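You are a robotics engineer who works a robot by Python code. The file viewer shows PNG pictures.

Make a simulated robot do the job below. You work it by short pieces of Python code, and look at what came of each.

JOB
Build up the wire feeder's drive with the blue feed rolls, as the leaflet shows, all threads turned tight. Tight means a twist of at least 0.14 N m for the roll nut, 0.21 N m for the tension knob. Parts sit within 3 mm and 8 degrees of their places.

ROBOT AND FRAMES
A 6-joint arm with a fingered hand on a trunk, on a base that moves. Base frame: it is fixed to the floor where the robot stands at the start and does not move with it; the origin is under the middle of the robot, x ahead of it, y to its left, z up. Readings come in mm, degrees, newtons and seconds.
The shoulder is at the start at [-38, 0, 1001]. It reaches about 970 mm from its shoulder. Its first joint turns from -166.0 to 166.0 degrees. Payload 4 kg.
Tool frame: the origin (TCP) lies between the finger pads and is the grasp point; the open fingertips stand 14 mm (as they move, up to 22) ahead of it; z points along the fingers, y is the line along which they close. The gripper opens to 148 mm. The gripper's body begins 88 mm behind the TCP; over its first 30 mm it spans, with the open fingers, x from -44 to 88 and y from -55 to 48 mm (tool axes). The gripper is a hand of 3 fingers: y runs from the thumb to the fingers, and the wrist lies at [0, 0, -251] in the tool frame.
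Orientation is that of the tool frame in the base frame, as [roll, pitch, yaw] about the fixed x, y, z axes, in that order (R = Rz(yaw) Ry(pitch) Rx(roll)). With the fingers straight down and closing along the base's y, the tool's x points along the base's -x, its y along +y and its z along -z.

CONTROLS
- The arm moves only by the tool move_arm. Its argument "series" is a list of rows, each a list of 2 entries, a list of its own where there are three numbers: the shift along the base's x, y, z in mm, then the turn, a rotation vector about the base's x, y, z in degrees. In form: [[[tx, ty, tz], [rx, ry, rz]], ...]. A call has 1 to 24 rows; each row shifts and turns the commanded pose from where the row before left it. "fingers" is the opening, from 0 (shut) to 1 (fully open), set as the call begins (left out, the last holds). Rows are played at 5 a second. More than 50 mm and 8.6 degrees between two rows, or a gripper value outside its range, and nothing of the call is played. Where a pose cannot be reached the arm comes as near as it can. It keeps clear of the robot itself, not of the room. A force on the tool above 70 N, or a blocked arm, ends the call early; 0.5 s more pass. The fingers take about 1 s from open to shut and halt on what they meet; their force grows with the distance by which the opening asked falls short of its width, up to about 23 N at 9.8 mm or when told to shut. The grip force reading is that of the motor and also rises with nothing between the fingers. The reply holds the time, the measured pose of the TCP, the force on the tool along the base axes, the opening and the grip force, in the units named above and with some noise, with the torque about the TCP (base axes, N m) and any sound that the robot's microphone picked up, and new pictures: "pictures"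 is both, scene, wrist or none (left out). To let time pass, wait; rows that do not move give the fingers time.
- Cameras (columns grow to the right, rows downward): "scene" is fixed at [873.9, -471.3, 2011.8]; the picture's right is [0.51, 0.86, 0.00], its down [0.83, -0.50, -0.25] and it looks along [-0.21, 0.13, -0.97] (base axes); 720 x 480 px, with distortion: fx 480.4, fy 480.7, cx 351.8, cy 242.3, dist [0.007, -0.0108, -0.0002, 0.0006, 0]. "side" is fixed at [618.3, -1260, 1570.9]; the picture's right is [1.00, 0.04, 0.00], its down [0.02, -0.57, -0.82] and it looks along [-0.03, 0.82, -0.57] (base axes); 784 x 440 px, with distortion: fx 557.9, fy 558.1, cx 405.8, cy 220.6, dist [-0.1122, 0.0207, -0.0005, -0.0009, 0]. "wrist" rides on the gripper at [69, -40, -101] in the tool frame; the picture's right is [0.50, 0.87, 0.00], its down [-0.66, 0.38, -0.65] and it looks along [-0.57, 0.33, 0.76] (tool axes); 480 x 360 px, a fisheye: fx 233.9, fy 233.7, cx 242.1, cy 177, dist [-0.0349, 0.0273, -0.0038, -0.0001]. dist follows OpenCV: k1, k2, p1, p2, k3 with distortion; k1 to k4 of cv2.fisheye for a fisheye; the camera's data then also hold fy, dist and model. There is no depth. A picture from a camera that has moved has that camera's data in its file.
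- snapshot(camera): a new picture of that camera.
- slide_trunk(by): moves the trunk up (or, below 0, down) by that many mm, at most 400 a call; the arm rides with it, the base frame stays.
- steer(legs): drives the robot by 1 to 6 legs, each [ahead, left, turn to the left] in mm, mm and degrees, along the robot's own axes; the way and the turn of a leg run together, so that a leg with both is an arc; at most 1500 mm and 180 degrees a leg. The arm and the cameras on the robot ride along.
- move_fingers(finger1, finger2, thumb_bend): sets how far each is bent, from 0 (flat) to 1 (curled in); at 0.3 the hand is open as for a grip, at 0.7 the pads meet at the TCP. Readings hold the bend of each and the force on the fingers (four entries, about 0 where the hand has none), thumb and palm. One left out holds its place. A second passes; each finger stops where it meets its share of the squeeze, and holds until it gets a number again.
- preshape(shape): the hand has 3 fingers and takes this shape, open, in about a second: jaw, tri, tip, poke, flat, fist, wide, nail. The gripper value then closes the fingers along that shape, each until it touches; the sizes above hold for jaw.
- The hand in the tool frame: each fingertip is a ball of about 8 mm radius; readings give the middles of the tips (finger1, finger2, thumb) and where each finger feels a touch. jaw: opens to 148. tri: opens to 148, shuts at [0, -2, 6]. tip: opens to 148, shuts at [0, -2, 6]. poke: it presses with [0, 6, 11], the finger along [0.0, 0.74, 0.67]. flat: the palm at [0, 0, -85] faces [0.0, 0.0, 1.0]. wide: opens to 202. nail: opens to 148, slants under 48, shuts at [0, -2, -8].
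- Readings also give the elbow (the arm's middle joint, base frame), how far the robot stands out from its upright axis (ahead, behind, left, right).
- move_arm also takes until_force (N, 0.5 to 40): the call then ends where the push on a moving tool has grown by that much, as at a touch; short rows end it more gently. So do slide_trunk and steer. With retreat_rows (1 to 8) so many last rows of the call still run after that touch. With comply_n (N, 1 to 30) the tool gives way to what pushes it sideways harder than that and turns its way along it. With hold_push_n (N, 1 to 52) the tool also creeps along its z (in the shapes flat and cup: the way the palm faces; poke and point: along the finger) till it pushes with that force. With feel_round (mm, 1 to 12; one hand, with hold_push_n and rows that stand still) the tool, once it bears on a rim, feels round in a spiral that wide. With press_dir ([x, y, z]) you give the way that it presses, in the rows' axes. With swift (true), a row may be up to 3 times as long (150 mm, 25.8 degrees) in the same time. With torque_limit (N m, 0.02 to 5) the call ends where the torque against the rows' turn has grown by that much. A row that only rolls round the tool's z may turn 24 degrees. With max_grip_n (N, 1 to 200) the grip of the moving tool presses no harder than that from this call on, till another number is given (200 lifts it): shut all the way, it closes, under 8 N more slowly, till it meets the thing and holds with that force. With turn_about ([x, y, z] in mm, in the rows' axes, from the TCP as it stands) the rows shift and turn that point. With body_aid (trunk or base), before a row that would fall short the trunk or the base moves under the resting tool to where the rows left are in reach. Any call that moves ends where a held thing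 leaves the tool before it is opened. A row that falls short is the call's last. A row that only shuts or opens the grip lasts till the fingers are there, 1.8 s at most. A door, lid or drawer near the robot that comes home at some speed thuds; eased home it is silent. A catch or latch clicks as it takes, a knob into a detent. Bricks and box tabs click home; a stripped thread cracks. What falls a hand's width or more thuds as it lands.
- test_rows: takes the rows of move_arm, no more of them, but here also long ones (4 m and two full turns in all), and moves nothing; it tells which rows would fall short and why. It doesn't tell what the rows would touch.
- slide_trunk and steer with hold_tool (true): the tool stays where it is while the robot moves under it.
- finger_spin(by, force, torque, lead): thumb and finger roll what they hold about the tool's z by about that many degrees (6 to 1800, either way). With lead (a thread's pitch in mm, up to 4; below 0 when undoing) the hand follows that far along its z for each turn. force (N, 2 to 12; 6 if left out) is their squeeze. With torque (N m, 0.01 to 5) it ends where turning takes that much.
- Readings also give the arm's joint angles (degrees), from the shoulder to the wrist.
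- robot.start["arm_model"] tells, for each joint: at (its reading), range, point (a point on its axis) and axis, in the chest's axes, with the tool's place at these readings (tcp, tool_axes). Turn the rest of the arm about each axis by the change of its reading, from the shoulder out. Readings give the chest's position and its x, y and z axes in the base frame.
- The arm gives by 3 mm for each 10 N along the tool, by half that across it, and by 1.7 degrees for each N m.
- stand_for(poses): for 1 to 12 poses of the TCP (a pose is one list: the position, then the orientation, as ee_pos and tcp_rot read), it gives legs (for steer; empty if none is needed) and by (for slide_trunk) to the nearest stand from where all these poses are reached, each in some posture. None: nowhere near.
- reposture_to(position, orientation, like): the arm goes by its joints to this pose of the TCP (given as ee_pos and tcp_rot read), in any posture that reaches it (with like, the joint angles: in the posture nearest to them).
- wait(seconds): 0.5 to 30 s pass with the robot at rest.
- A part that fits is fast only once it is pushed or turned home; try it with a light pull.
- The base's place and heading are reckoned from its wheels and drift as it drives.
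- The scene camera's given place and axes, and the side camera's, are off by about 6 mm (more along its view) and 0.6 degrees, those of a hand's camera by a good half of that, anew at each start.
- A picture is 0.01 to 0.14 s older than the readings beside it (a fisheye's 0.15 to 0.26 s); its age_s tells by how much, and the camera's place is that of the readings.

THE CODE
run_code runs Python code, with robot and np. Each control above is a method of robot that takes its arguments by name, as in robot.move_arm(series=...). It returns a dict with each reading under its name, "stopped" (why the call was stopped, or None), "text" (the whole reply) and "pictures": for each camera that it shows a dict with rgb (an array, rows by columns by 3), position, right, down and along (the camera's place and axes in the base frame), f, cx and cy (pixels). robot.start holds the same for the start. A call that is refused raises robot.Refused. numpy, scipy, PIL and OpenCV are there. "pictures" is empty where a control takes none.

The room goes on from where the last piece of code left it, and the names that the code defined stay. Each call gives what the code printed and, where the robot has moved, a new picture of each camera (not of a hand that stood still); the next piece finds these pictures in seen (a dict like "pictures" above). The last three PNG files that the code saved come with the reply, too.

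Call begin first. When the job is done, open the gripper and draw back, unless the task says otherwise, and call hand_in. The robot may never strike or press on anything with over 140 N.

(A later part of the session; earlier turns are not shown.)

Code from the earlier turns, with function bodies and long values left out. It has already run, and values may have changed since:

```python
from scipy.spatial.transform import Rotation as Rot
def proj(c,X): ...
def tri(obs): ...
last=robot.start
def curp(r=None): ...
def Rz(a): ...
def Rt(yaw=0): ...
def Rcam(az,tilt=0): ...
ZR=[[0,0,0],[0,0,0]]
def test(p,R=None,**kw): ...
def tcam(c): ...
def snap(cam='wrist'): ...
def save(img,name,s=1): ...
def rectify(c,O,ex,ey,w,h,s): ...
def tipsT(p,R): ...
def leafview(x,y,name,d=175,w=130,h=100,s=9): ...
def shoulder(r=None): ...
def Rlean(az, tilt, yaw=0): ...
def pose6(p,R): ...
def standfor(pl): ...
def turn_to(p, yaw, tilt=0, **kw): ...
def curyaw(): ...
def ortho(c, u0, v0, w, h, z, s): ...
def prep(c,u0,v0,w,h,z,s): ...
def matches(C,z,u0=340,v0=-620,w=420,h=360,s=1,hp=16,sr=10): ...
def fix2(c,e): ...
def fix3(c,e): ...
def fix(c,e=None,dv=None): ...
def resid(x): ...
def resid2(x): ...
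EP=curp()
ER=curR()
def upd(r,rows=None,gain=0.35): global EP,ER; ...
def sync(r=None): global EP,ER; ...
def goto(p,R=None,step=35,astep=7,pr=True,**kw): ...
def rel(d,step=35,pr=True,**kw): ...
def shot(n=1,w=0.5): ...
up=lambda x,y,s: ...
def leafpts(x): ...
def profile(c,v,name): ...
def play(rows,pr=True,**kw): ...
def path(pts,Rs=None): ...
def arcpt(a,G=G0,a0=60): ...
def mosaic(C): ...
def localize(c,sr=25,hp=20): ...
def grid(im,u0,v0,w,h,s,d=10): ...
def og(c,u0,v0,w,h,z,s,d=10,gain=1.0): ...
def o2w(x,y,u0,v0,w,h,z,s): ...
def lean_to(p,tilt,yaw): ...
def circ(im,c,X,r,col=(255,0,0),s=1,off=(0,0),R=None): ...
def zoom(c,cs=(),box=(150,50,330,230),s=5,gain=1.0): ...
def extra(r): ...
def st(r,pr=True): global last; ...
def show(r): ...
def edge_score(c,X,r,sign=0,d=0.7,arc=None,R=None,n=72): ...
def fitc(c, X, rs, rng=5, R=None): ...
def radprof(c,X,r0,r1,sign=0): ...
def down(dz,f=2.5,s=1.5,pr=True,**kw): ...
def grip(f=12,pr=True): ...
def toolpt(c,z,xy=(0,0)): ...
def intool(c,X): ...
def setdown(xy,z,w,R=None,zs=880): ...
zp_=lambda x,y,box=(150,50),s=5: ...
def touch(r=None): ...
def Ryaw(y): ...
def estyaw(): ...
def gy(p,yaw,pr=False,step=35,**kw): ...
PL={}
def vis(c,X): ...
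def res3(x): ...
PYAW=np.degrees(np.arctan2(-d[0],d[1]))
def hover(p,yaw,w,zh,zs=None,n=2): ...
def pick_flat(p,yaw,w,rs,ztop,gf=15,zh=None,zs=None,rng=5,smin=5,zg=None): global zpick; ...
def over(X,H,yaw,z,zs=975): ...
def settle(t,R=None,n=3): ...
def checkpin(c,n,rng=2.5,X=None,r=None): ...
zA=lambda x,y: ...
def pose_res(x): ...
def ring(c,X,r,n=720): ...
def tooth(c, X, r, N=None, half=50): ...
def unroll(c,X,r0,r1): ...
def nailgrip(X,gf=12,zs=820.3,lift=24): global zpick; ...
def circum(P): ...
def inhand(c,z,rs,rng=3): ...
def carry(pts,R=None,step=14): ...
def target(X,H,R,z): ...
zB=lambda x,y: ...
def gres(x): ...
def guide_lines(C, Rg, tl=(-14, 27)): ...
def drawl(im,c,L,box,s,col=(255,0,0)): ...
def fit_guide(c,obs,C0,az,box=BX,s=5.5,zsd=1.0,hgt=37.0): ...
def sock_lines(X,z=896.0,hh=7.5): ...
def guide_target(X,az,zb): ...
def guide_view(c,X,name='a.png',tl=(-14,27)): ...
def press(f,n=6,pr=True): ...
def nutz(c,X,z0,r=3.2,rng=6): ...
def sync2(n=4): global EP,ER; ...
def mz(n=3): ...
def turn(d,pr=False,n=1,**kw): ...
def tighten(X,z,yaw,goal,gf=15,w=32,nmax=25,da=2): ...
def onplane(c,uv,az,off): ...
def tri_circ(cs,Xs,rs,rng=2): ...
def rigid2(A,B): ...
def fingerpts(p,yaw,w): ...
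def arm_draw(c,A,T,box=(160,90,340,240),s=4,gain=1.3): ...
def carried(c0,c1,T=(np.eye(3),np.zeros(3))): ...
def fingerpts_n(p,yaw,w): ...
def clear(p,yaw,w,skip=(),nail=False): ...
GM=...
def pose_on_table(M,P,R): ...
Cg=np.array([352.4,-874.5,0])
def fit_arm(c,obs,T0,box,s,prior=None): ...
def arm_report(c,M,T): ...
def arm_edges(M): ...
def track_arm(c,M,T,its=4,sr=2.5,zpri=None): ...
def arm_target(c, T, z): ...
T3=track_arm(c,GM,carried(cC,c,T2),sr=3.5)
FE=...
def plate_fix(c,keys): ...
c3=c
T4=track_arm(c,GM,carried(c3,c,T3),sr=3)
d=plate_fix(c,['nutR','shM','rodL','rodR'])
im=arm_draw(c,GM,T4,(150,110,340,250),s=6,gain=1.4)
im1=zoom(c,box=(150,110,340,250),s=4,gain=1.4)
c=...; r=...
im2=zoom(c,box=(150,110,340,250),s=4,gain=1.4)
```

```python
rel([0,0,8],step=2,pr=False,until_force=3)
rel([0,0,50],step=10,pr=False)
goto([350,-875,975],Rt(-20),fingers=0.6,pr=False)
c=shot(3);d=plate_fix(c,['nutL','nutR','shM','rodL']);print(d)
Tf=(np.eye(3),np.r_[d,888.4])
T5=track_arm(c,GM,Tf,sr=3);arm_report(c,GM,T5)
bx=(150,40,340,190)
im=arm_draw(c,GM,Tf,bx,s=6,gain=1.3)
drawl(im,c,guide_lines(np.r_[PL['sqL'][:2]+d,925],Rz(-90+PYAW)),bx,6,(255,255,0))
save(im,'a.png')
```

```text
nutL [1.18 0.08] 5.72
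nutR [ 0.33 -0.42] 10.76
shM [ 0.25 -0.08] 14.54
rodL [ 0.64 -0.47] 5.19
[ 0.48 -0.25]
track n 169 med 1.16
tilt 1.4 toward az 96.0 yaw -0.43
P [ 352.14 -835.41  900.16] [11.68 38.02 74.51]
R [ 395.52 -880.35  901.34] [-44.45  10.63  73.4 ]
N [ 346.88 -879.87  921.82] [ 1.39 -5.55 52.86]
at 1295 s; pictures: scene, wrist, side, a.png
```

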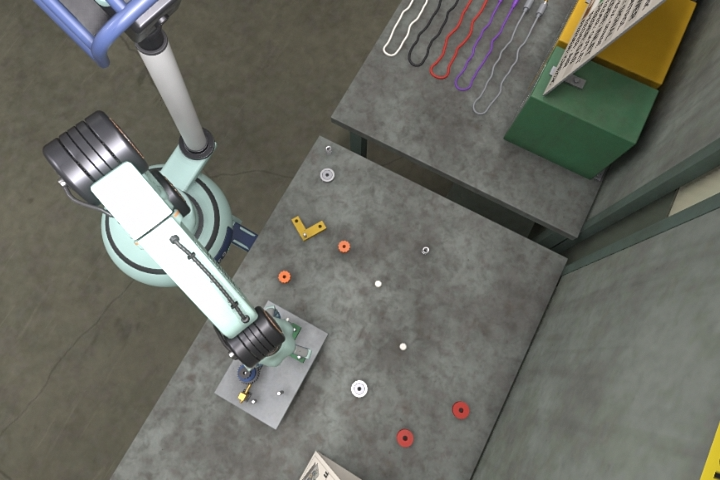

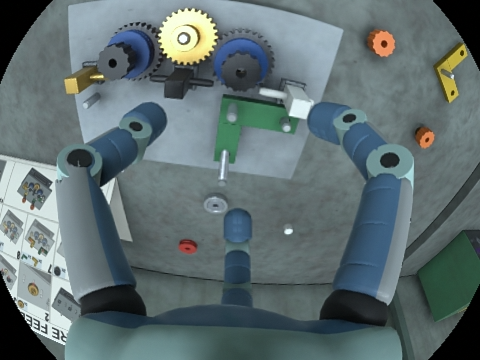

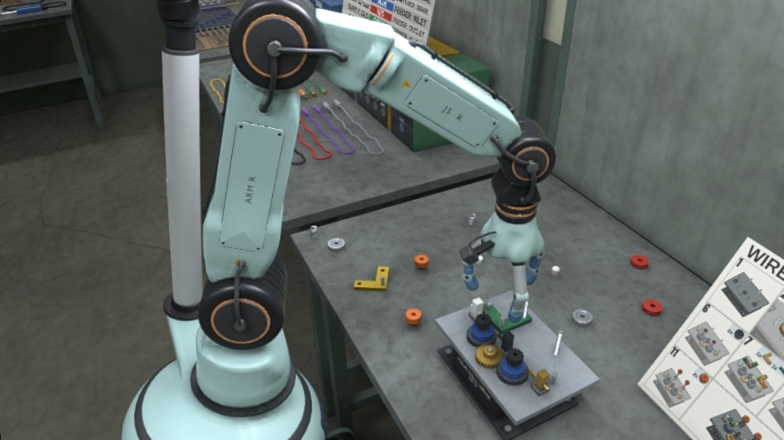

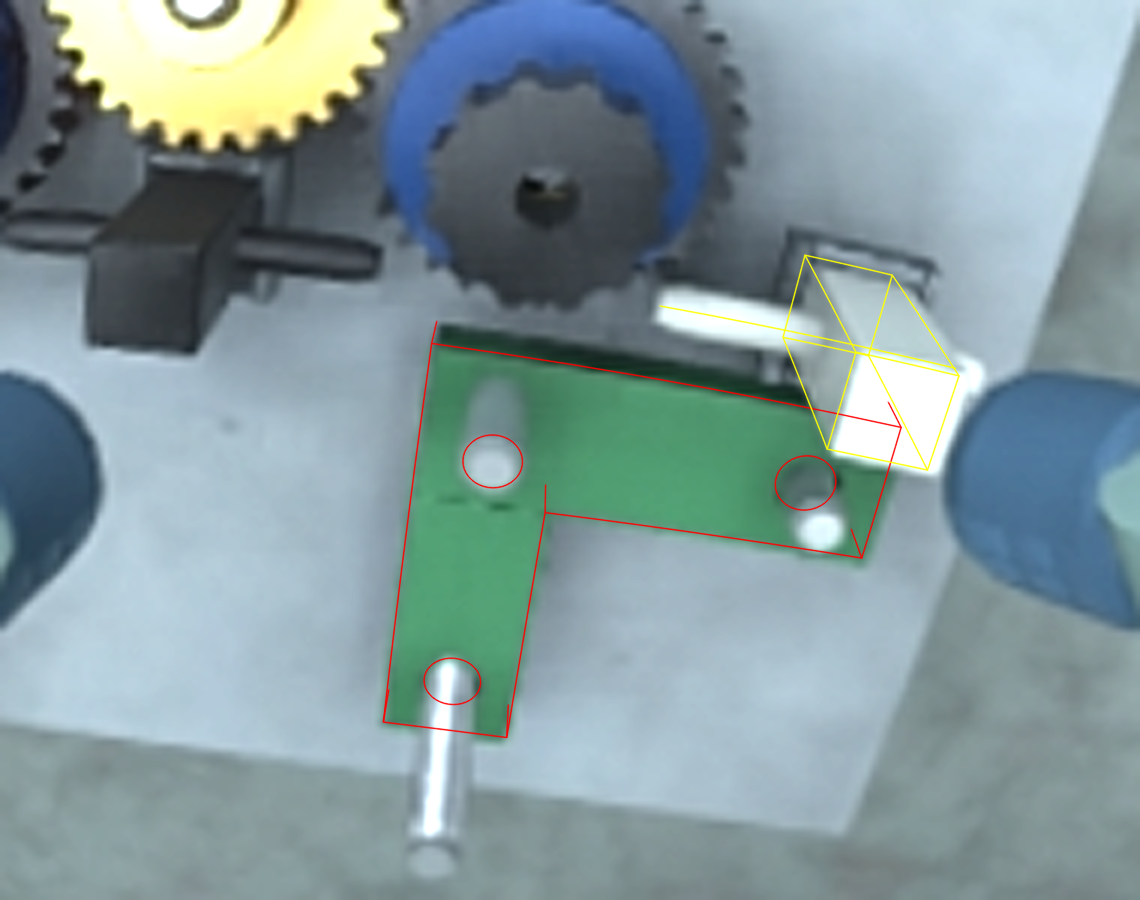

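```python
cg1=c;d1=d
gy([350,-875,975],-170);cg2=shot(3);d2=plate_fix(cg2,['nutL','nutR','shM','rodL']);print(d2)
T6=track_arm(cg2,GM,(np.eye(3),np.r_[d2,888.4]),sr=3);arm_report(cg2,GM,T6)
for k in ('P','R','N'):
    print(k,tri([(cg1,proj(cg1,T5[0]@GM[k]+T5[1])),(cg2,proj(cg2,T6[0]@GM[k]+T6[1]))]))
save(arm_draw(cg2,GM,(np.eye(3),np.r_[d2,888.4]),(140,20,330,170),s=6,gain=1.3),'b.png')
gy([330,-800,985],-100)
gy([235,-600,985],-30)
goto([240,-600,890],Rt(-30),pr=False,fingers=0.7);cy1=shot(3)
print(last['joint angles'])
gy([240,-600,890],-150);cy2=shot(3)
GY=(238,-600,110,110,829.6,6)
save(np.hstack([og(k,*GY,gain=1.2) for k in (cy1,cy2)]),'a.png')
```

```text
nutL [-0.8   0.08] 10.31
nutR [-1.13 -0.38] 8.11
shM [-0.8  0. ] 9.75
rodL [-0.97 -0.89] 6.03
[-0.89 -0.19]
track n 149 med 0.77
tilt 0.9 toward az 177.0 yaw -0.1
P [ 352.29 -834.65  901.34] [  9.21 -39.46  73.4 ]
R [ 395.92 -879.35  902.09] [44.36 12.18 72.62]
N [ 347.01 -879.63  921.89] [-3.85  3.88 52.82]
P (array([ 352.03, -835.05,  900.14]), [0.4, 0.4])
R (array([ 395.88, -880.07,  900.61]), [0.3, 0.3])
N (array([ 346.93, -879.79,  921.65]), [0.1, 0.1])
[-31.4, -3.4, 0.0, 137.1, -9.1, 37.4, -20.9]
at 1310 s; pictures: scene, wrist, side, b.png, a.png
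```

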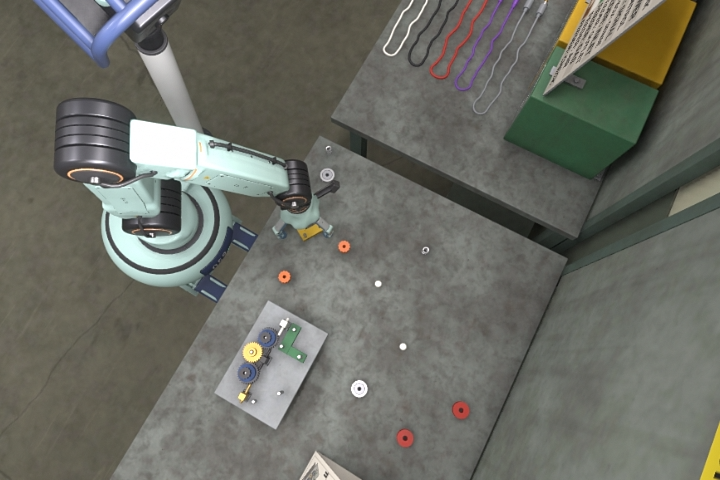

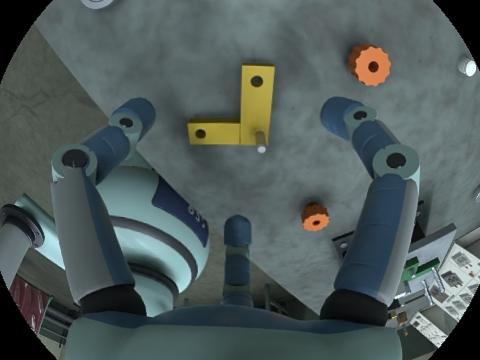

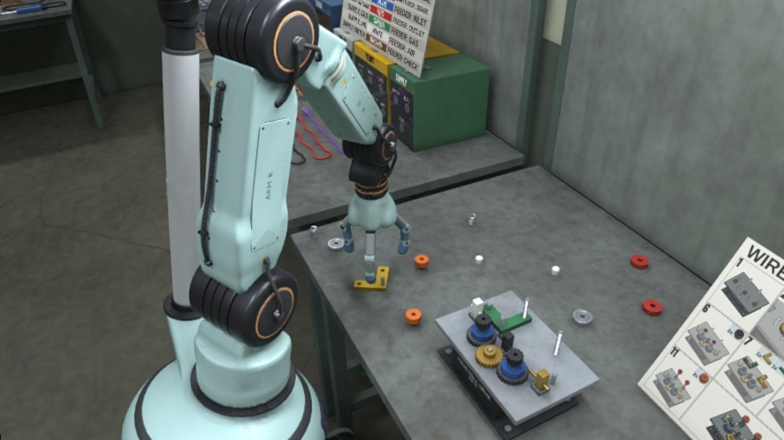

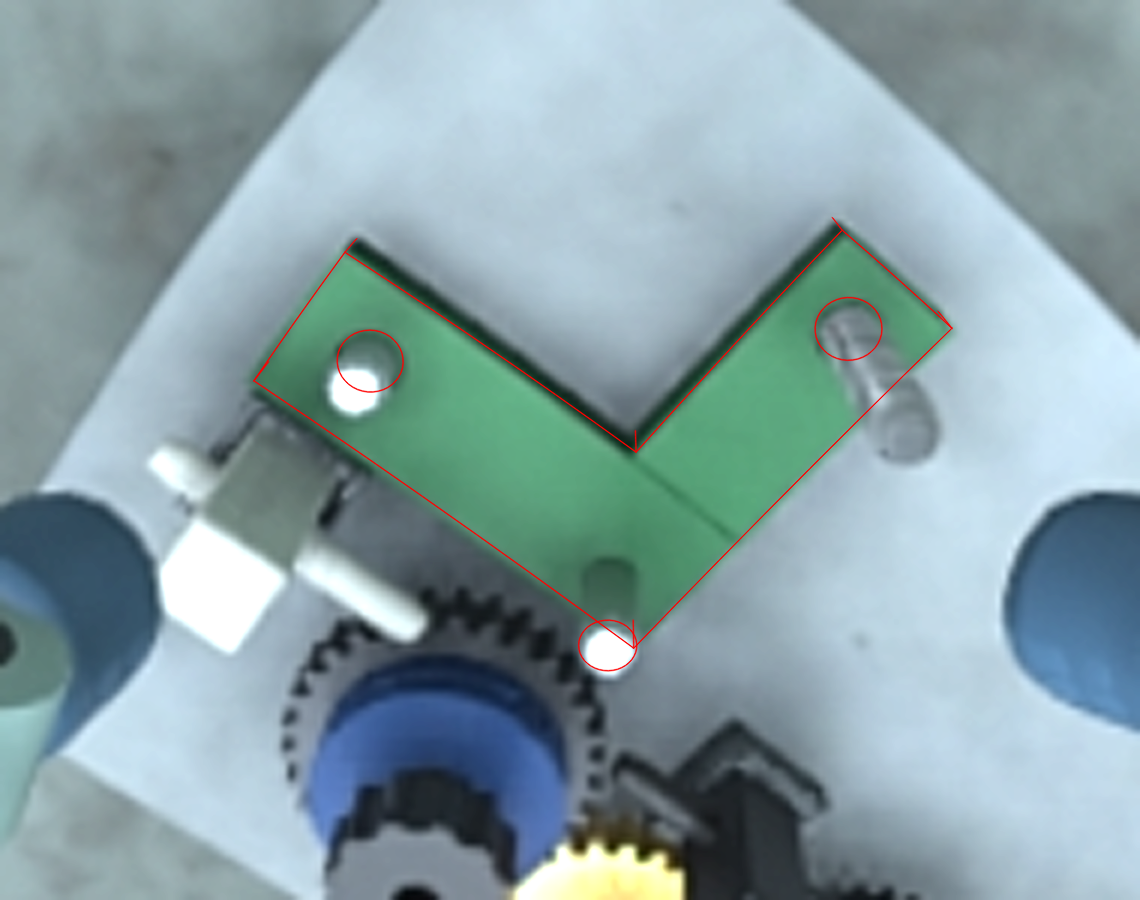

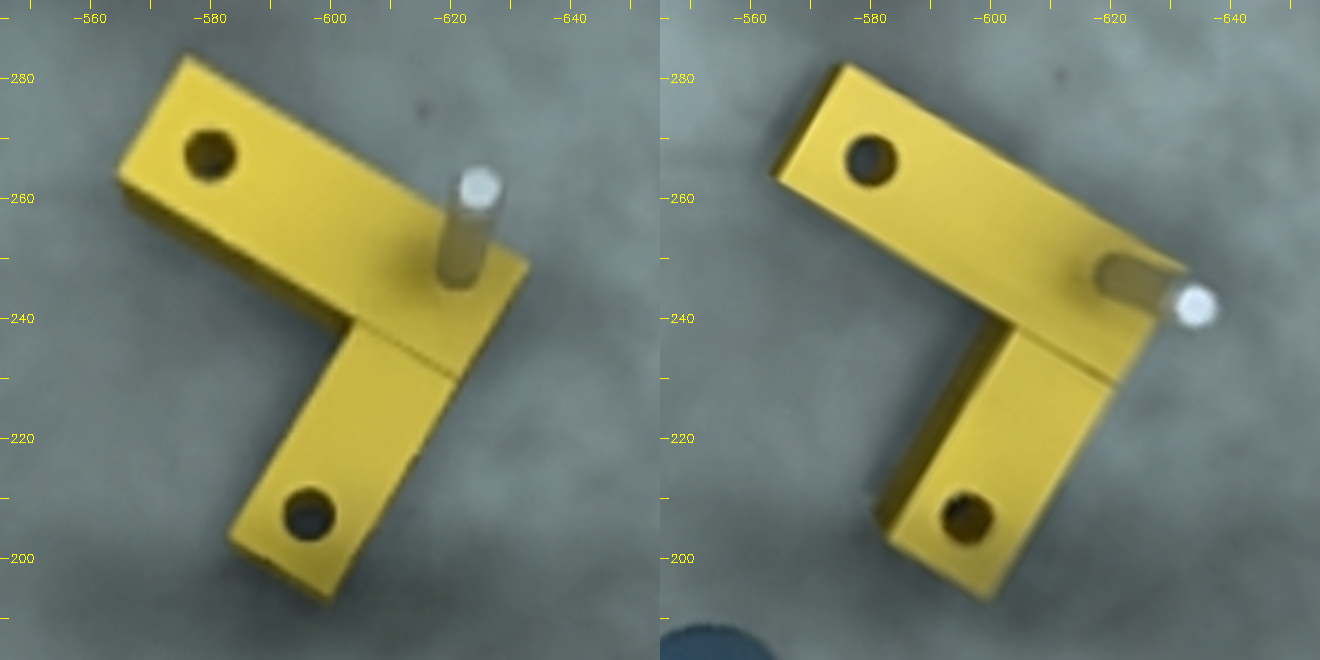

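```python
def estyaw():
    y=np.degrees(np.arctan2(-ER[1,0],-ER[0,0]));J=last['joint angles'];yj=-90-J[0]-J[6]
    return y+360*round((yj-y)/360)
print(estyaw())
mir=lambda X:np.array(X)*[1,-1,1]
th_,f_=rigid2([mir(GM['P']),mir(GM['R'])],[PL['pivR'],PL['rodR']]);mm=lambda X:np.r_[f_(mir(X)),X[2]]
YM=dict(P=mm(GM['P']),R=mm(GM['R']),N=mm(GM['N']),cor=np.array([mm(k) for k in GM['cor']]));Cy=mm(Cg);print(th_,YM,Cy)
yP,e=tri_circ((cy1,cy2),[[266.8,-580,829.6]]*2,[(4.4,1)]);print(yP,e)
yR,e=tri_circ((cy1,cy2),[[207,-596.5,829.6]]*2,[(4.4,1)]);print(yR,e)
thy,Ty=pose_on_table(YM,yP,yR);thy%=360;print(thy)
yawf=-60+th_;yp=yawf+thy;Cp=Ty[0]@Cy+Ty[1];print(yp,Cp)
for z in (908,): print(z,clear([Cy[0],Cy[1],z+1.2],yawf,27,nail=True),clear([Cy[0],Cy[1],z+1.2],yawf,35,nail=True))
play([ZR]*3,fingers=45/148,pr=False)
c=hover(Cp,yp,45,858,zs=890,n=3);print(last['joint angles'],estyaw())
T=track_arm(c,YM,Ty);arm_report(c,YM,T);print(Ty[0]@YM['P']+Ty[1],Ty[0]@YM['R']+Ty[1])
save(arm_draw(c,YM,Ty,box=(140,60,340,230),s=5),'a.png')
```

```text
-150.0000397062594
0.7755156382619154 {'P': array([  353.39, -1010.99,     9.3 ]), 'R': array([ 396.5 , -965.77,    9.3 ]), 'N': array([ 347.92, -966.06,   29.9 ]), 'cor': array([[  363.81, -1022.52,     9.3 ],
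       [  341.86, -1022.2 ,     9.3 ],
       [  341.29,  -955.94,     9.3 ],
       [  406.03,  -955.84,     9.3 ],
       [  405.92,  -975.67,     9.3 ],
       [  364.86,  -975.22,     9.3 ]])} [ 352.91 -971.8     0.  ]
[ 266.25 -580.07  830.68] [0.1, 0.1]
[ 206.93 -596.26  830.22] [0.3, 0.3]
148.90219107331944
89.67770671158135 [ 246.9  -613.75  820.3 ]
908 [(1.4, 'tubeR0'), (2.1, 'tubeR1'), (2.2, 'gR')] [(0.5, 'tubeR0'), (1.0, 'tubeR1'), (2.1, 'tubeR2')]
[-27.8, 0.6, 0.0, 138.8, -9.6, 31.4, -143.3] 89.65039029880924
track n 135 med 0.43
tilt 0.5 toward az -99.0 yaw 148.95
P [ 266.84 -578.78  828.91] [-35.31 -19.45  29.29]
R [ 206.59 -595.28  828.68] [-18.44  40.7   29.66]
N [ 248.32 -620.28  849.11] [ 6.33 -1.16  9.18]
[ 266.72 -579.94  829.6 ] [ 206.46 -596.39  829.6 ]
at 1320 s; pictures: scene, wrist, side, a.png
```

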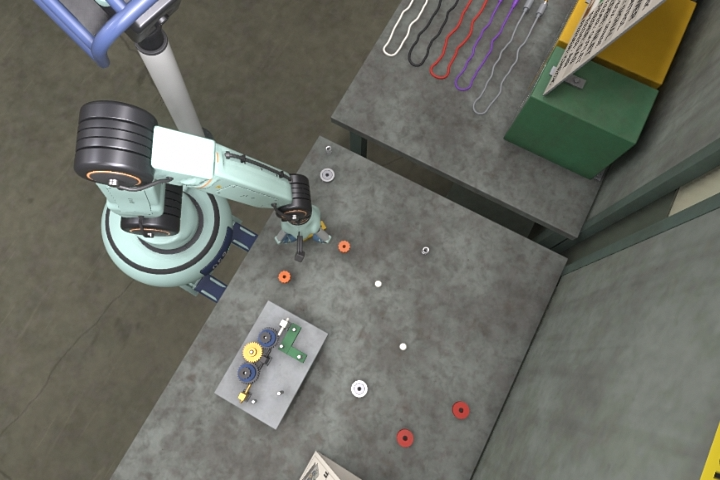

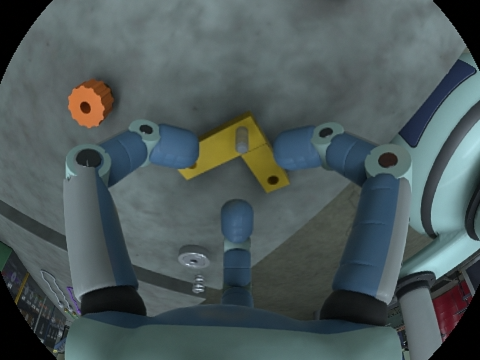

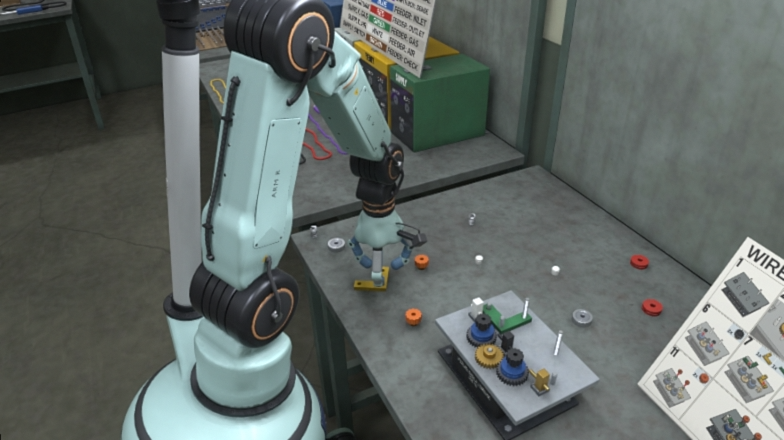

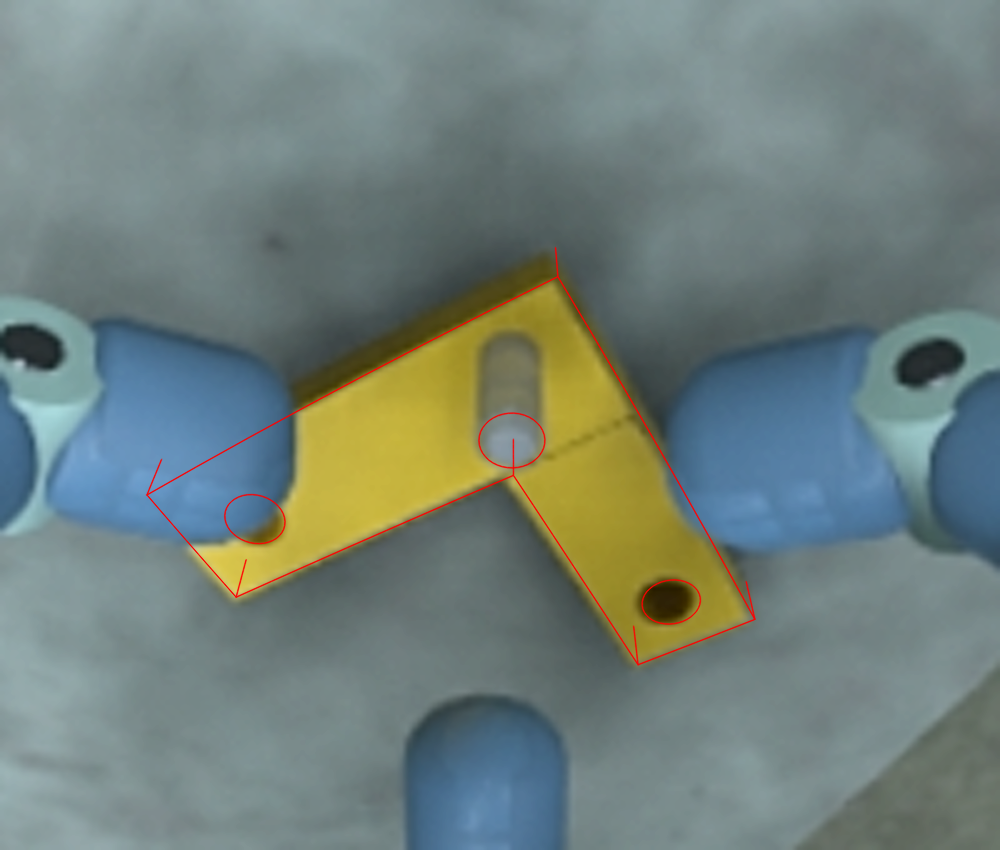

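```python
Ty=(Ty[0],Ty[1]+[0.3,0.5,0]);Cp=Ty[0]@Cy+Ty[1]
goto([Cp[0],Cp[1],833],step=6,pr=False,until_force=4)
r=down(14,f=3)
r=play([ZR]*7,fingers=0.0,max_grip_n=12,hold_push_n=3)
r=st(robot.wait(seconds=0.5),False);EP[2]=curp()[2];zpick=EP[2];print(zpick,last['fingertips'],touch())
cA=shot(3)
if min(last['finger forces'][0],last['finger forces'][1],last['finger forces'][4])>2:
    rel([0,0,24],step=6,pr=False);st(robot.wait(seconds=2.5),False)
cB=shot(3);print(touch(),last['finger forces'],last['fingertips'],mz(3))
TA=track_arm(cA,YM,Ty,sr=3.5,its=6);arm_report(cA,YM,TA)
TB=track_arm(cB,YM,carried(cA,cB,TA),sr=4,its=6);arm_report(cB,YM,TB)
bxa=(140,110,320,250)
save(np.hstack([arm_draw(cA,YM,TA,bxa),arm_draw(cB,YM,TB,bxa)]),'a.png')
```

```text
t1325 P [ 246.7 -614.   820.4] E [ 247.2 -613.4  820.4] F [ 0.4 -0.9  0.2] M [-0.03  0.02  0.  ] w 44.0 ff [0.3, 0.1, 0.0, 0.0, 0.3, 0.0] ["stopped in row 10: the force on the tool changed by as much as was asked; the commanded pose now lies on the row's line, as far along as the tool got"]
t1327 P [ 246.7 -613.8  819. ] E [ 247.  -613.5  819.9] F [ 0.2 -0.2  2.5] M [ 0.11  0.03 -0.01] w 27.4 ff [8.8, 13.7, 0.0, 0.0, 8.7, 0.0] 
819.0 [[18.0, 9.5, -8.6], [-19.3, 10.9, -8.9], [-0.1, -20.7, -8.9]] ['touch: [[12.1, 8.6, -8.0], [-15.4, 7.4, -2.5], [-4.2, -15.9, -2.3]]']
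['touch: [[10.7, 8.5, -7.1], [-16.0, 6.8, -2.6], [-4.1, -14.8, -3.2]]'] [8.0, 13.6, 0.1, 0.1, 7.1, 0.0] [[17.0, 10.3, -9.3], [-19.4, 9.7, -8.2], [-0.1, -20.7, -8.9]] (array([-0.01,  0.  ,  0.02]), array([-0.09, -0.03, -0.88]))
track n 173 med 0.79
tilt 0.6 toward az 101.0 yaw 153.42
P [ 265.36 -577.06  829.88] [-36.6  -18.04 -11.  ]
R [ 206.58 -598.2   829.98] [-15.    40.58 -10.9 ]
N [ 250.12 -619.47  850.89] [  5.98  -3.06 -31.89]
track n 174 med 0.78
tilt 2.5 toward az 110.0 yaw 152.46
P [ 265.43 -576.11  851.83] [-37.38 -18.47  -9.44]
R [ 206.3  -596.27  851.75] [-16.78  40.51  -9.13]
N [ 249.17 -617.6   873.92] [  4.28  -2.46 -31.38]
at 1334 s; pictures: scene, wrist, side, a.png
```

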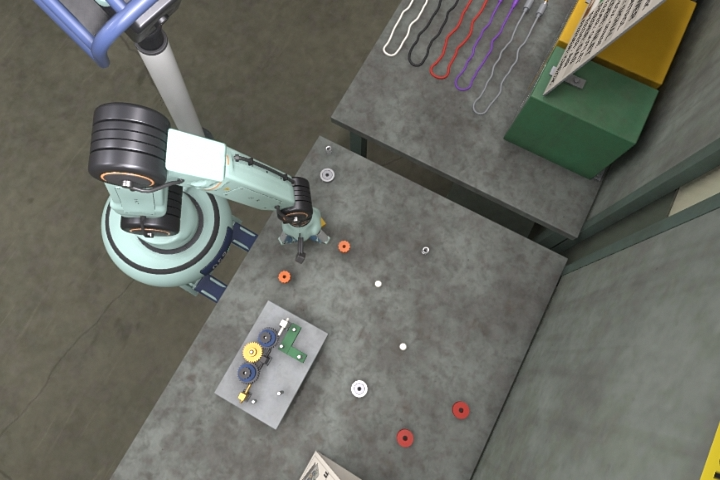

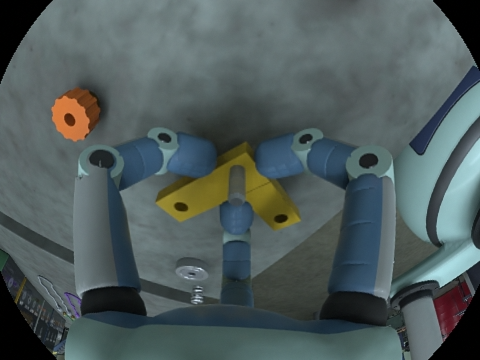

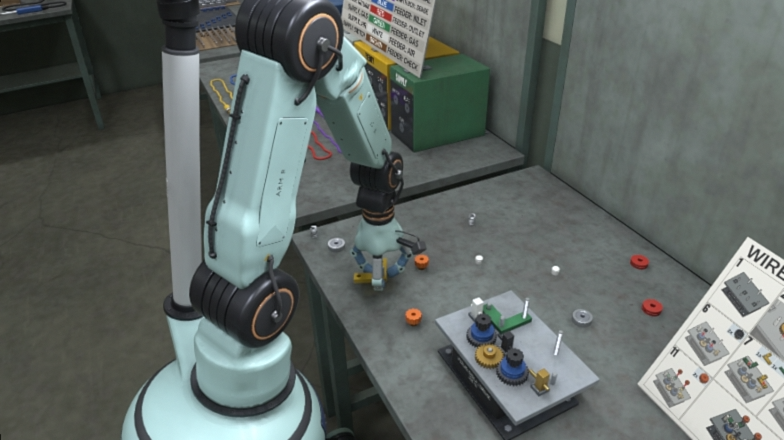

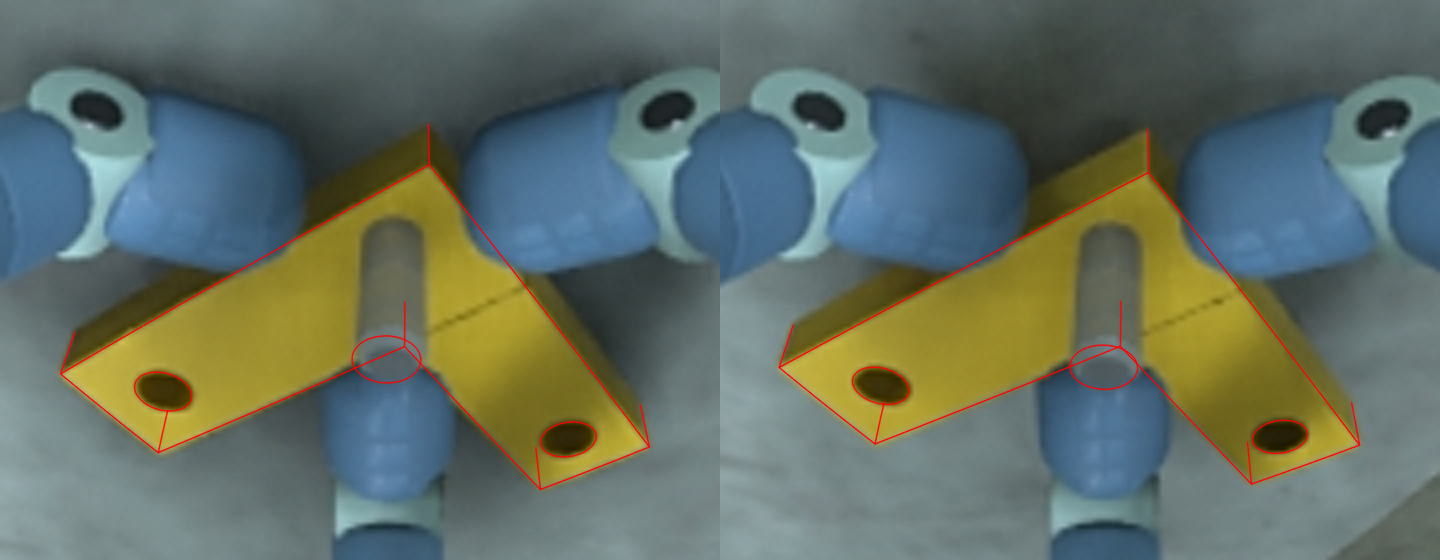

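```python
t,R=arm_target(cB,TB,950);print(t,Rot.from_matrix(R@Rt(-60).T).as_rotvec(degrees=True))
goto([EP[0],EP[1],968],step=14,pr=False)
r=goto([290,-660,968],Rt(15),step=14,astep=4.5,pr=False)
if not r['stopped']: r=goto([330,-720,968],R,step=14,astep=4.5,pr=False)
ok=not r['stopped'] and carry([[t[0],t[1],968],t],R,step=14)
c=shot(3);print(touch(),last['finger forces'],last['joint angles'])
T3=track_arm(c,YM,carried(cB,c,TB),sr=3.5,its=6);arm_report(c,YM,T3);print(PL['pivR'],PL['rodR'])
d=plate_fix(c,['nutL','nutR','shM','rodL']);print(d)
im=arm_draw(c,YM,T3,(140,110,330,250),s=6,gain=1.2)
save(im,'a.png')
```

```text
[ 353.13 -969.56  948.77] [-1.44 -2.01 -2.88]
['touch: [[11.2, 6.9, -8.4], [-15.3, 6.9, -2.6], [-4.0, -15.7, -3.4]]'] [6.2, 14.9, 0.0, 0.1, 9.7, 0.0] [32.1, 5.4, 0.0, 112.7, 6.6, 50.1, -61.7]
track n 168 med 0.8
tilt 2.3 toward az -179.0 yaw 1.82
P [  353.26 -1010.82   958.44] [-37.41 -18.41  -9.46]
R [ 394.88 -964.26  960.18] [-14.9   39.84 -11.1 ]
N [ 345.52 -966.1   978.77] [  5.07  -4.62 -31.33]
[  353.43 -1010.94   911.68] [ 396.46 -965.82  939.72]
nutL [0.25 0.16] 11.22
nutR [ 0.25 -0.8 ] 7.16
shM [ 0.08 -0.55] 15.78
rodL [ 0.55 -0.08] 7.83
[ 0.25 -0.31]
at 1349 s; pictures: scene, wrist, side, a.png
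```

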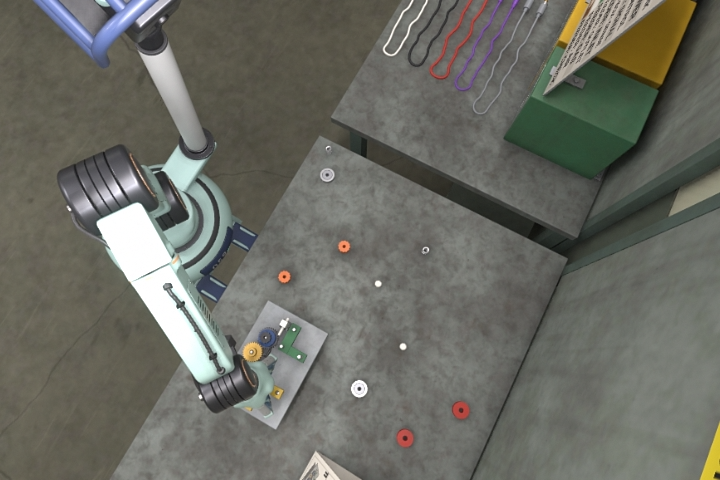

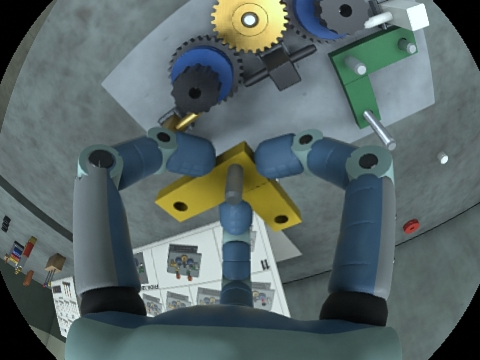

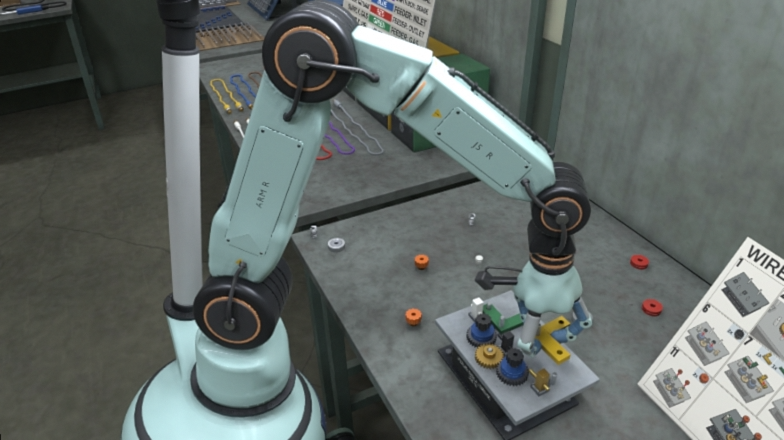

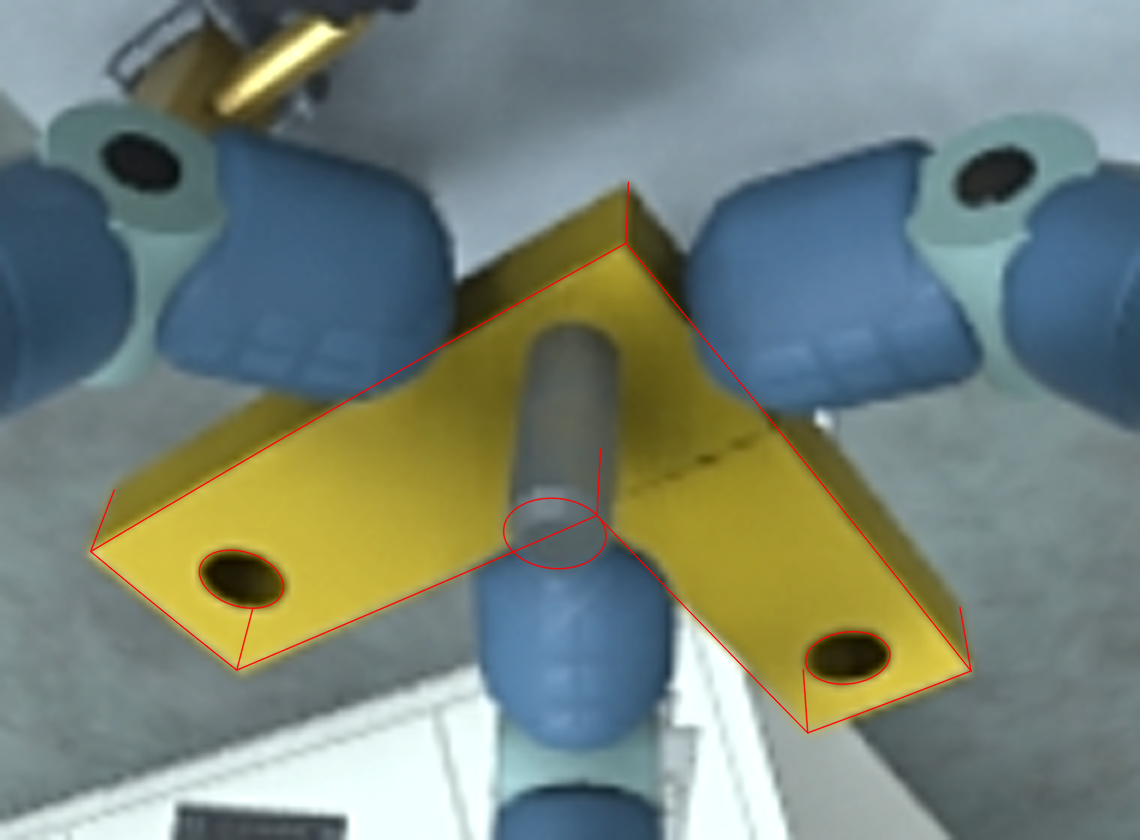

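```python
t,R=arm_target(c,T3,945);t[:2]+=d;print(t,Rot.from_matrix(R@Rt(-60).T).as_rotvec(degrees=True))
goto(t,R,step=3,astep=1,pr=False)
c3=c;c=shot(3)
T4=track_arm(c,YM,carried(c3,c,T3),sr=3,its=5);arm_report(c,YM,T4)
d=plate_fix(c,['nutL','nutR','shM','rodL'])
def arm_err(M,T,d):
    dz=np.array([0,0,9.3]);return [(M[k][:2]+d-(T[0]@(M[k]-dz)+T[1])[:2]) for k in 'PR']
e=arm_err(YM,T4,d);print('err',e)
if np.linalg.norm(e[1])<1.5:
    rel(np.r_[np.mean(e,0),-1],pr=False)
    r=play([[[0,0,-1.2],[0,0,0]]]*23,until_force=2.5,comply_n=1.5)
    c4=c;c=shot(3);print(touch(),last['finger forces'],mz(2))
    T5=track_arm(c,YM,carried(c4,c,T4),sr=3);arm_report(c,YM,T5)
    d=plate_fix(c,['nutL','shM','rodL','rodR']);print('err',arm_err(YM,T5,d))
    save(arm_draw(c,YM,T5,(140,110,330,250),s=6,gain=1.2),'a.png')
```

```text
[ 354.28 -969.91  943.61] [-1.71  0.34 -4.77]
track n 171 med 0.81
tilt 0.2 toward az -106.0 yaw 0.11
P [  353.09 -1011.25   954.49] [-37.41 -18.43  -9.45]
R [ 396.11 -965.96  954.66] [-14.82  39.79 -11.16]
N [ 347.51 -966.4   975.22] [  5.04  -4.71 -31.42]
nutL [0.25 0.17] 9.45
nutR [-0.08 -0.72] 7.43
shM [-0.08 -0.55] 15.75
rodL [-0.33 -0.42] 7.69
err [array([ 0.21, -0.25]), array([ 0.3 , -0.33])]
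t1352 P [ 354.3 -970.   937.8] E [ 353.7 -970.   937.8] F [0.  0.2 1.4] M [ 0.02 -0.06 -0.01] w 25.5 ff [8.7, 14.2, 0.1, 0.0, 7.7, 0.0] ["stopped in row 7: the force on the tool changed by as much as was asked; the commanded pose now lies on the row's line, as far along as the tool got"]
['touch: [[10.7, 4.5, -8.5], [-14.5, 7.1, -4.9], [-3.3, -15.4, -4.8]]'] [8.8, 14.2, 0.0, 0.1, 7.7, 0.0] (array([ 0.04, -0.07, -0.01]), array([-0.19, -0.44,  1.05]))
track n 163 med 0.78
tilt 7.8 toward az -92.0 yaw 5.58
P [  356.21 -1012.9    944.16] [-40.01 -16.1   -5.18]
R [ 394.7  -964.17  951.03] [-12.55  39.38 -13.58]
N [ 346.27 -971.91  970.5 ] [  0.68  -8.03 -32.6 ]
nutL [-0.16  0.33] 9.05
shM [-0.63 -0.55] 15.95
rodL [-0.33 -0.08] 7.84
rodR [-2.19  2.59] 3.03
err [array([-3.35,  0.78]), array([ 1.27, -2.74])]
at 1354 s; pictures: scene, wrist, side, a.png
```

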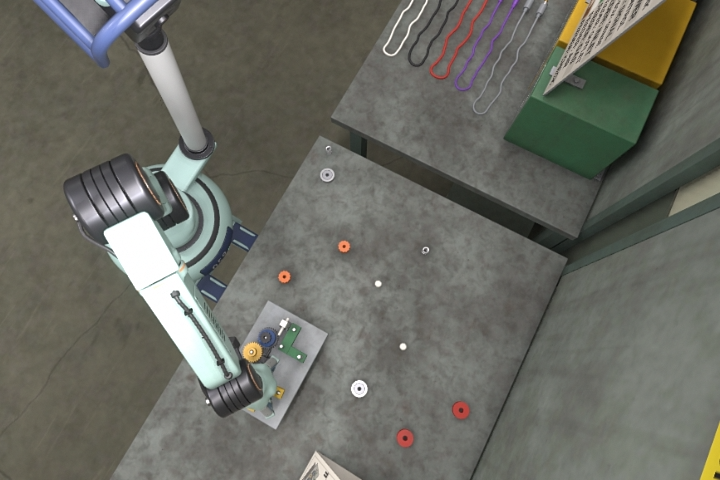

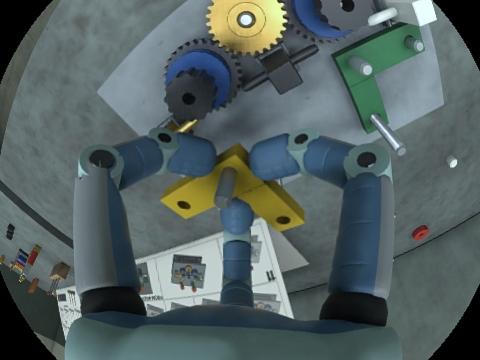

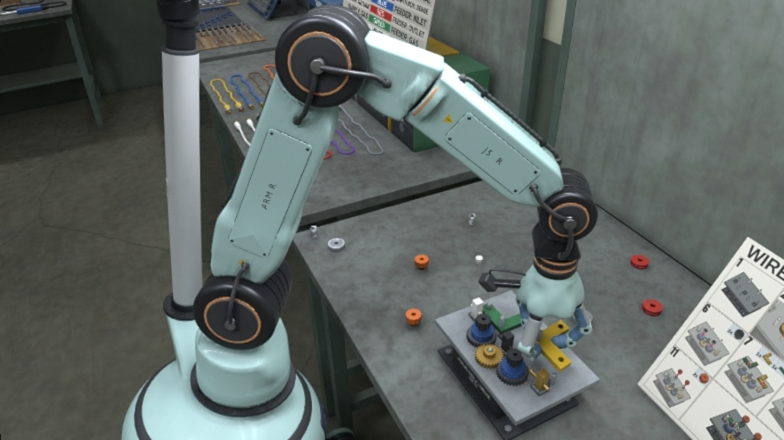

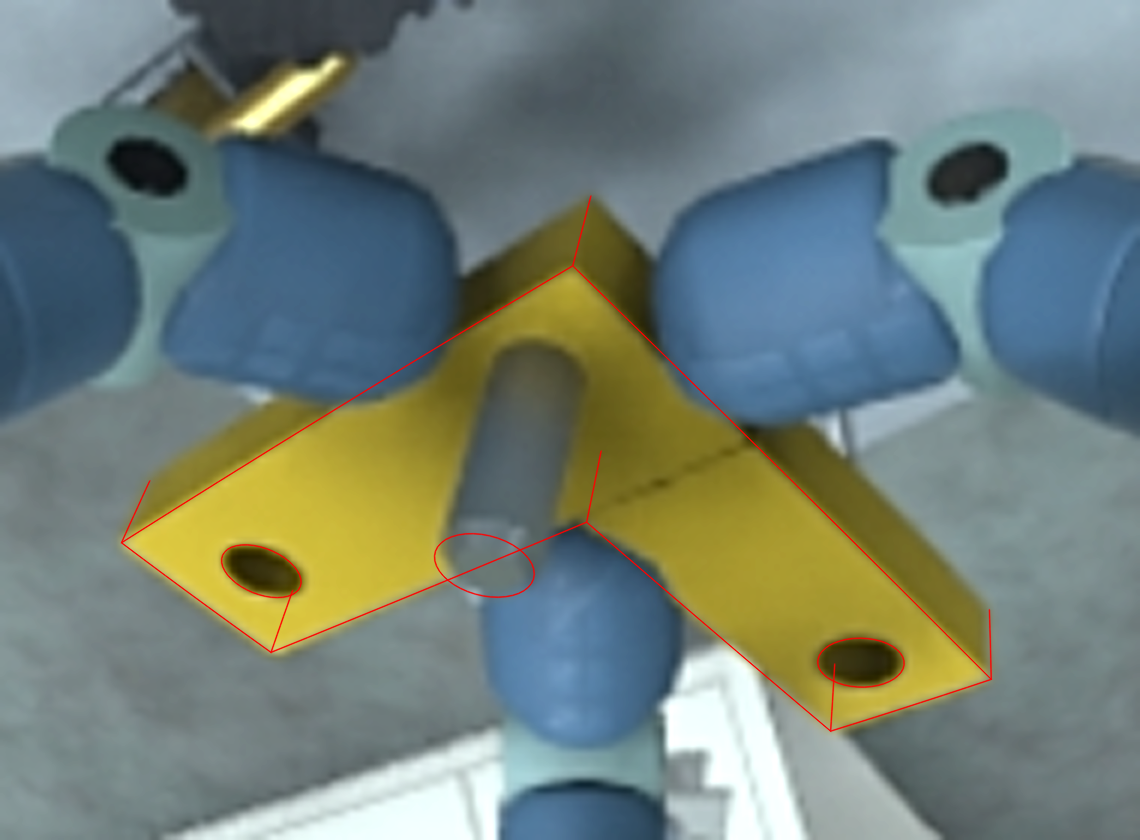

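```python
rel([0,0,6],step=2,pr=False)
c5=c;c=shot(3);T6=track_arm(c,YM,carried(c5,c,T5),sr=3.5,its=5);arm_report(c,YM,T6);print(touch(),last['finger forces'])
t,R=arm_target(c,T6,826)
ok=carry([[EP[0],EP[1],968],[440,-970,968],[470,-770,968],[455,-720,900]],None,step=12)
goto([455,-720,845],R,step=10,astep=2,pr=False)
c6=c;c=shot(3);T7=track_arm(c,YM,carried(c6,c,T6),sr=3.5,its=5);arm_report(c,YM,T7);print(touch(),last['finger forces'])
save(arm_draw(c,YM,T7,(140,110,330,250),s=6,gain=1.2),'a.png')
```

```text
track n 164 med 0.8
tilt 7.2 toward az -80.0 yaw 5.91
P [  357.11 -1012.63   949.84] [-40.37 -15.48  -5.19]
R [ 395.38 -963.55  955.14] [-12.47  39.99 -11.99]
N [ 347.52 -971.4   975.93] [  0.4   -6.96 -32.36]
['touch: [[10.8, 6.7, -9.3], [-14.2, 8.5, -4.4], [-4.2, -14.8, -4.1]]'] [8.7, 12.6, 0.1, 0.1, 7.3, 0.0]
track n 165 med 0.79
tilt 0.4 toward az -69.0 yaw 0.11
P [ 453.35 -762.43  855.64] [-40.62 -15.73  -5.12]
R [ 496.37 -717.14  855.86] [-12.63  39.68 -12.14]
N [ 447.85 -717.66  876.58] [ -0.02  -7.31 -32.57]
['touch: [[10.5, 5.8, -8.8], [-14.7, 7.8, -4.4], [-3.3, -14.5, -4.1]]'] [8.5, 14.8, 0.1, 0.1, 7.4, 0.0]
at 1366 s; pictures: scene, wrist, side, a.png
```

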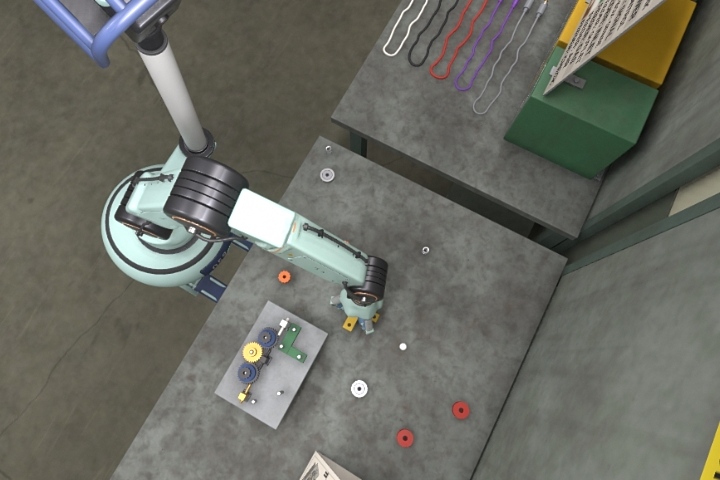

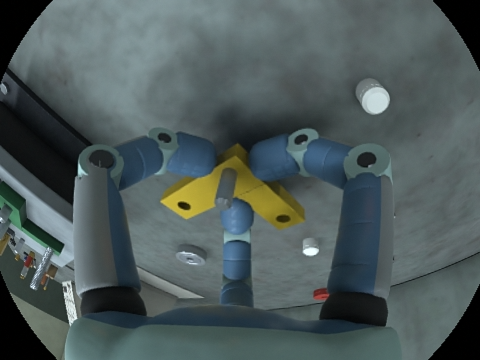

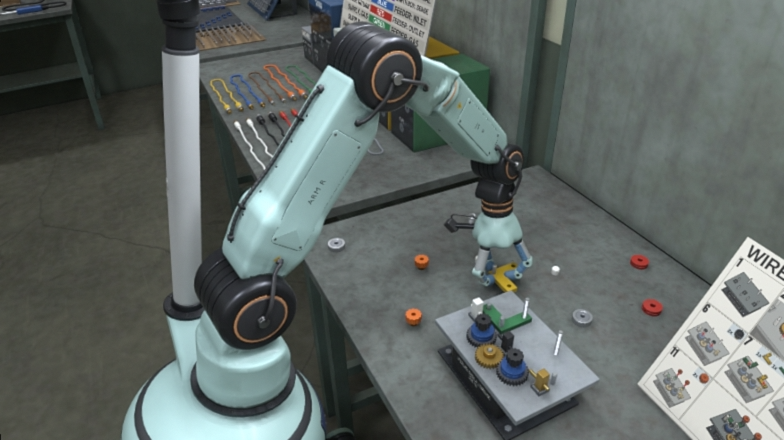

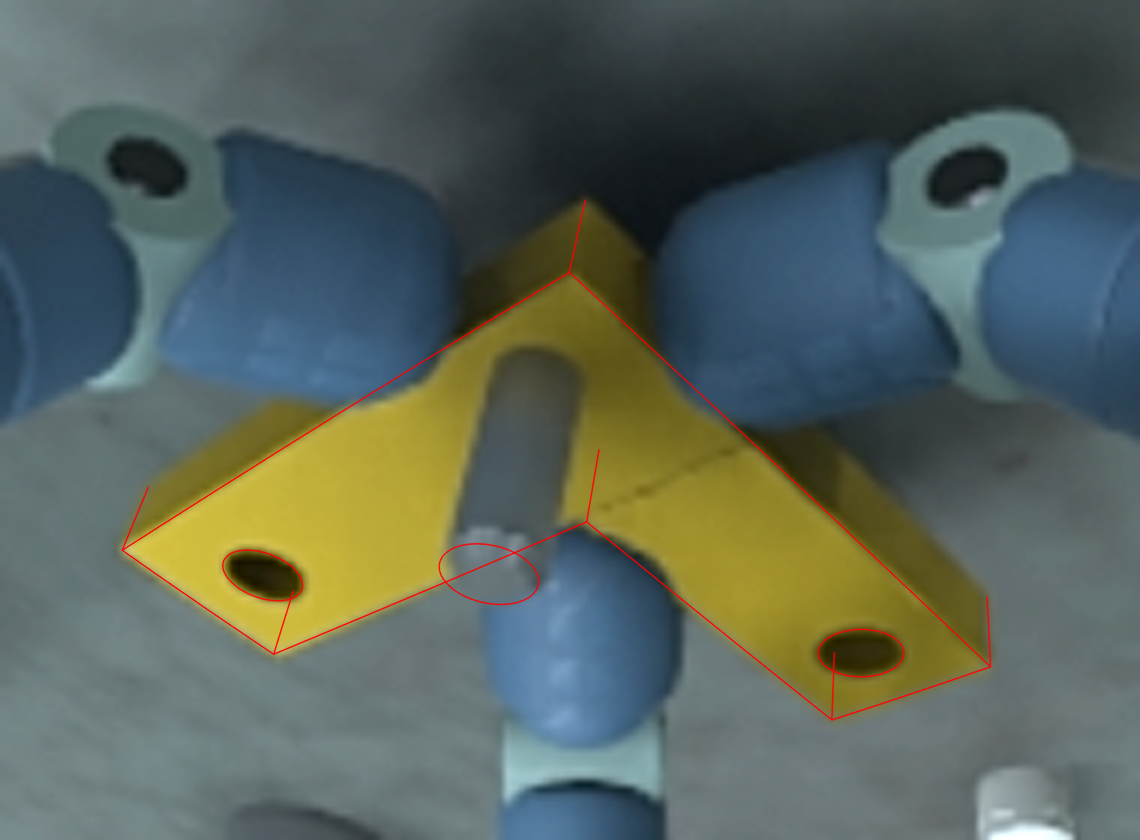

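```python
goto([455,-720,827],step=5,pr=False)
r=down(10,f=2.0,s=1.0)
play([ZR]*3,fingers=44/148,pr=False)
rel([0,0,25],step=5,pr=False)
goto([465,-728,875],Rt(-60),pr=False)
play([ZR]*3,fingers=0.62,pr=False)
CY=[]
for yw in (-60,-180,20):
    gy([465,-728,875],yw);CY.append(shot(3))
GY=(470,-738,90,90,830,6)
save(np.hstack([og(k,*GY,gain=1.2) for k in CY]),'a.png')
```

```text
t1370 P [ 455.2 -720.7  818.8] E [ 455.  -719.6  818.8] F [-0.1 -0.6  0.2] M [ 0.06  0.02 -0.01] w 25.7 ff [10.2, 15.3, 0.0, 0.0, 6.7, 0.1] ["stopped in row 10: the force on the tool changed by as much as was asked; the commanded pose now lies on the row's line, as far along as the tool got"]
at 1387 s; pictures: scene, wrist, side, a.png
```

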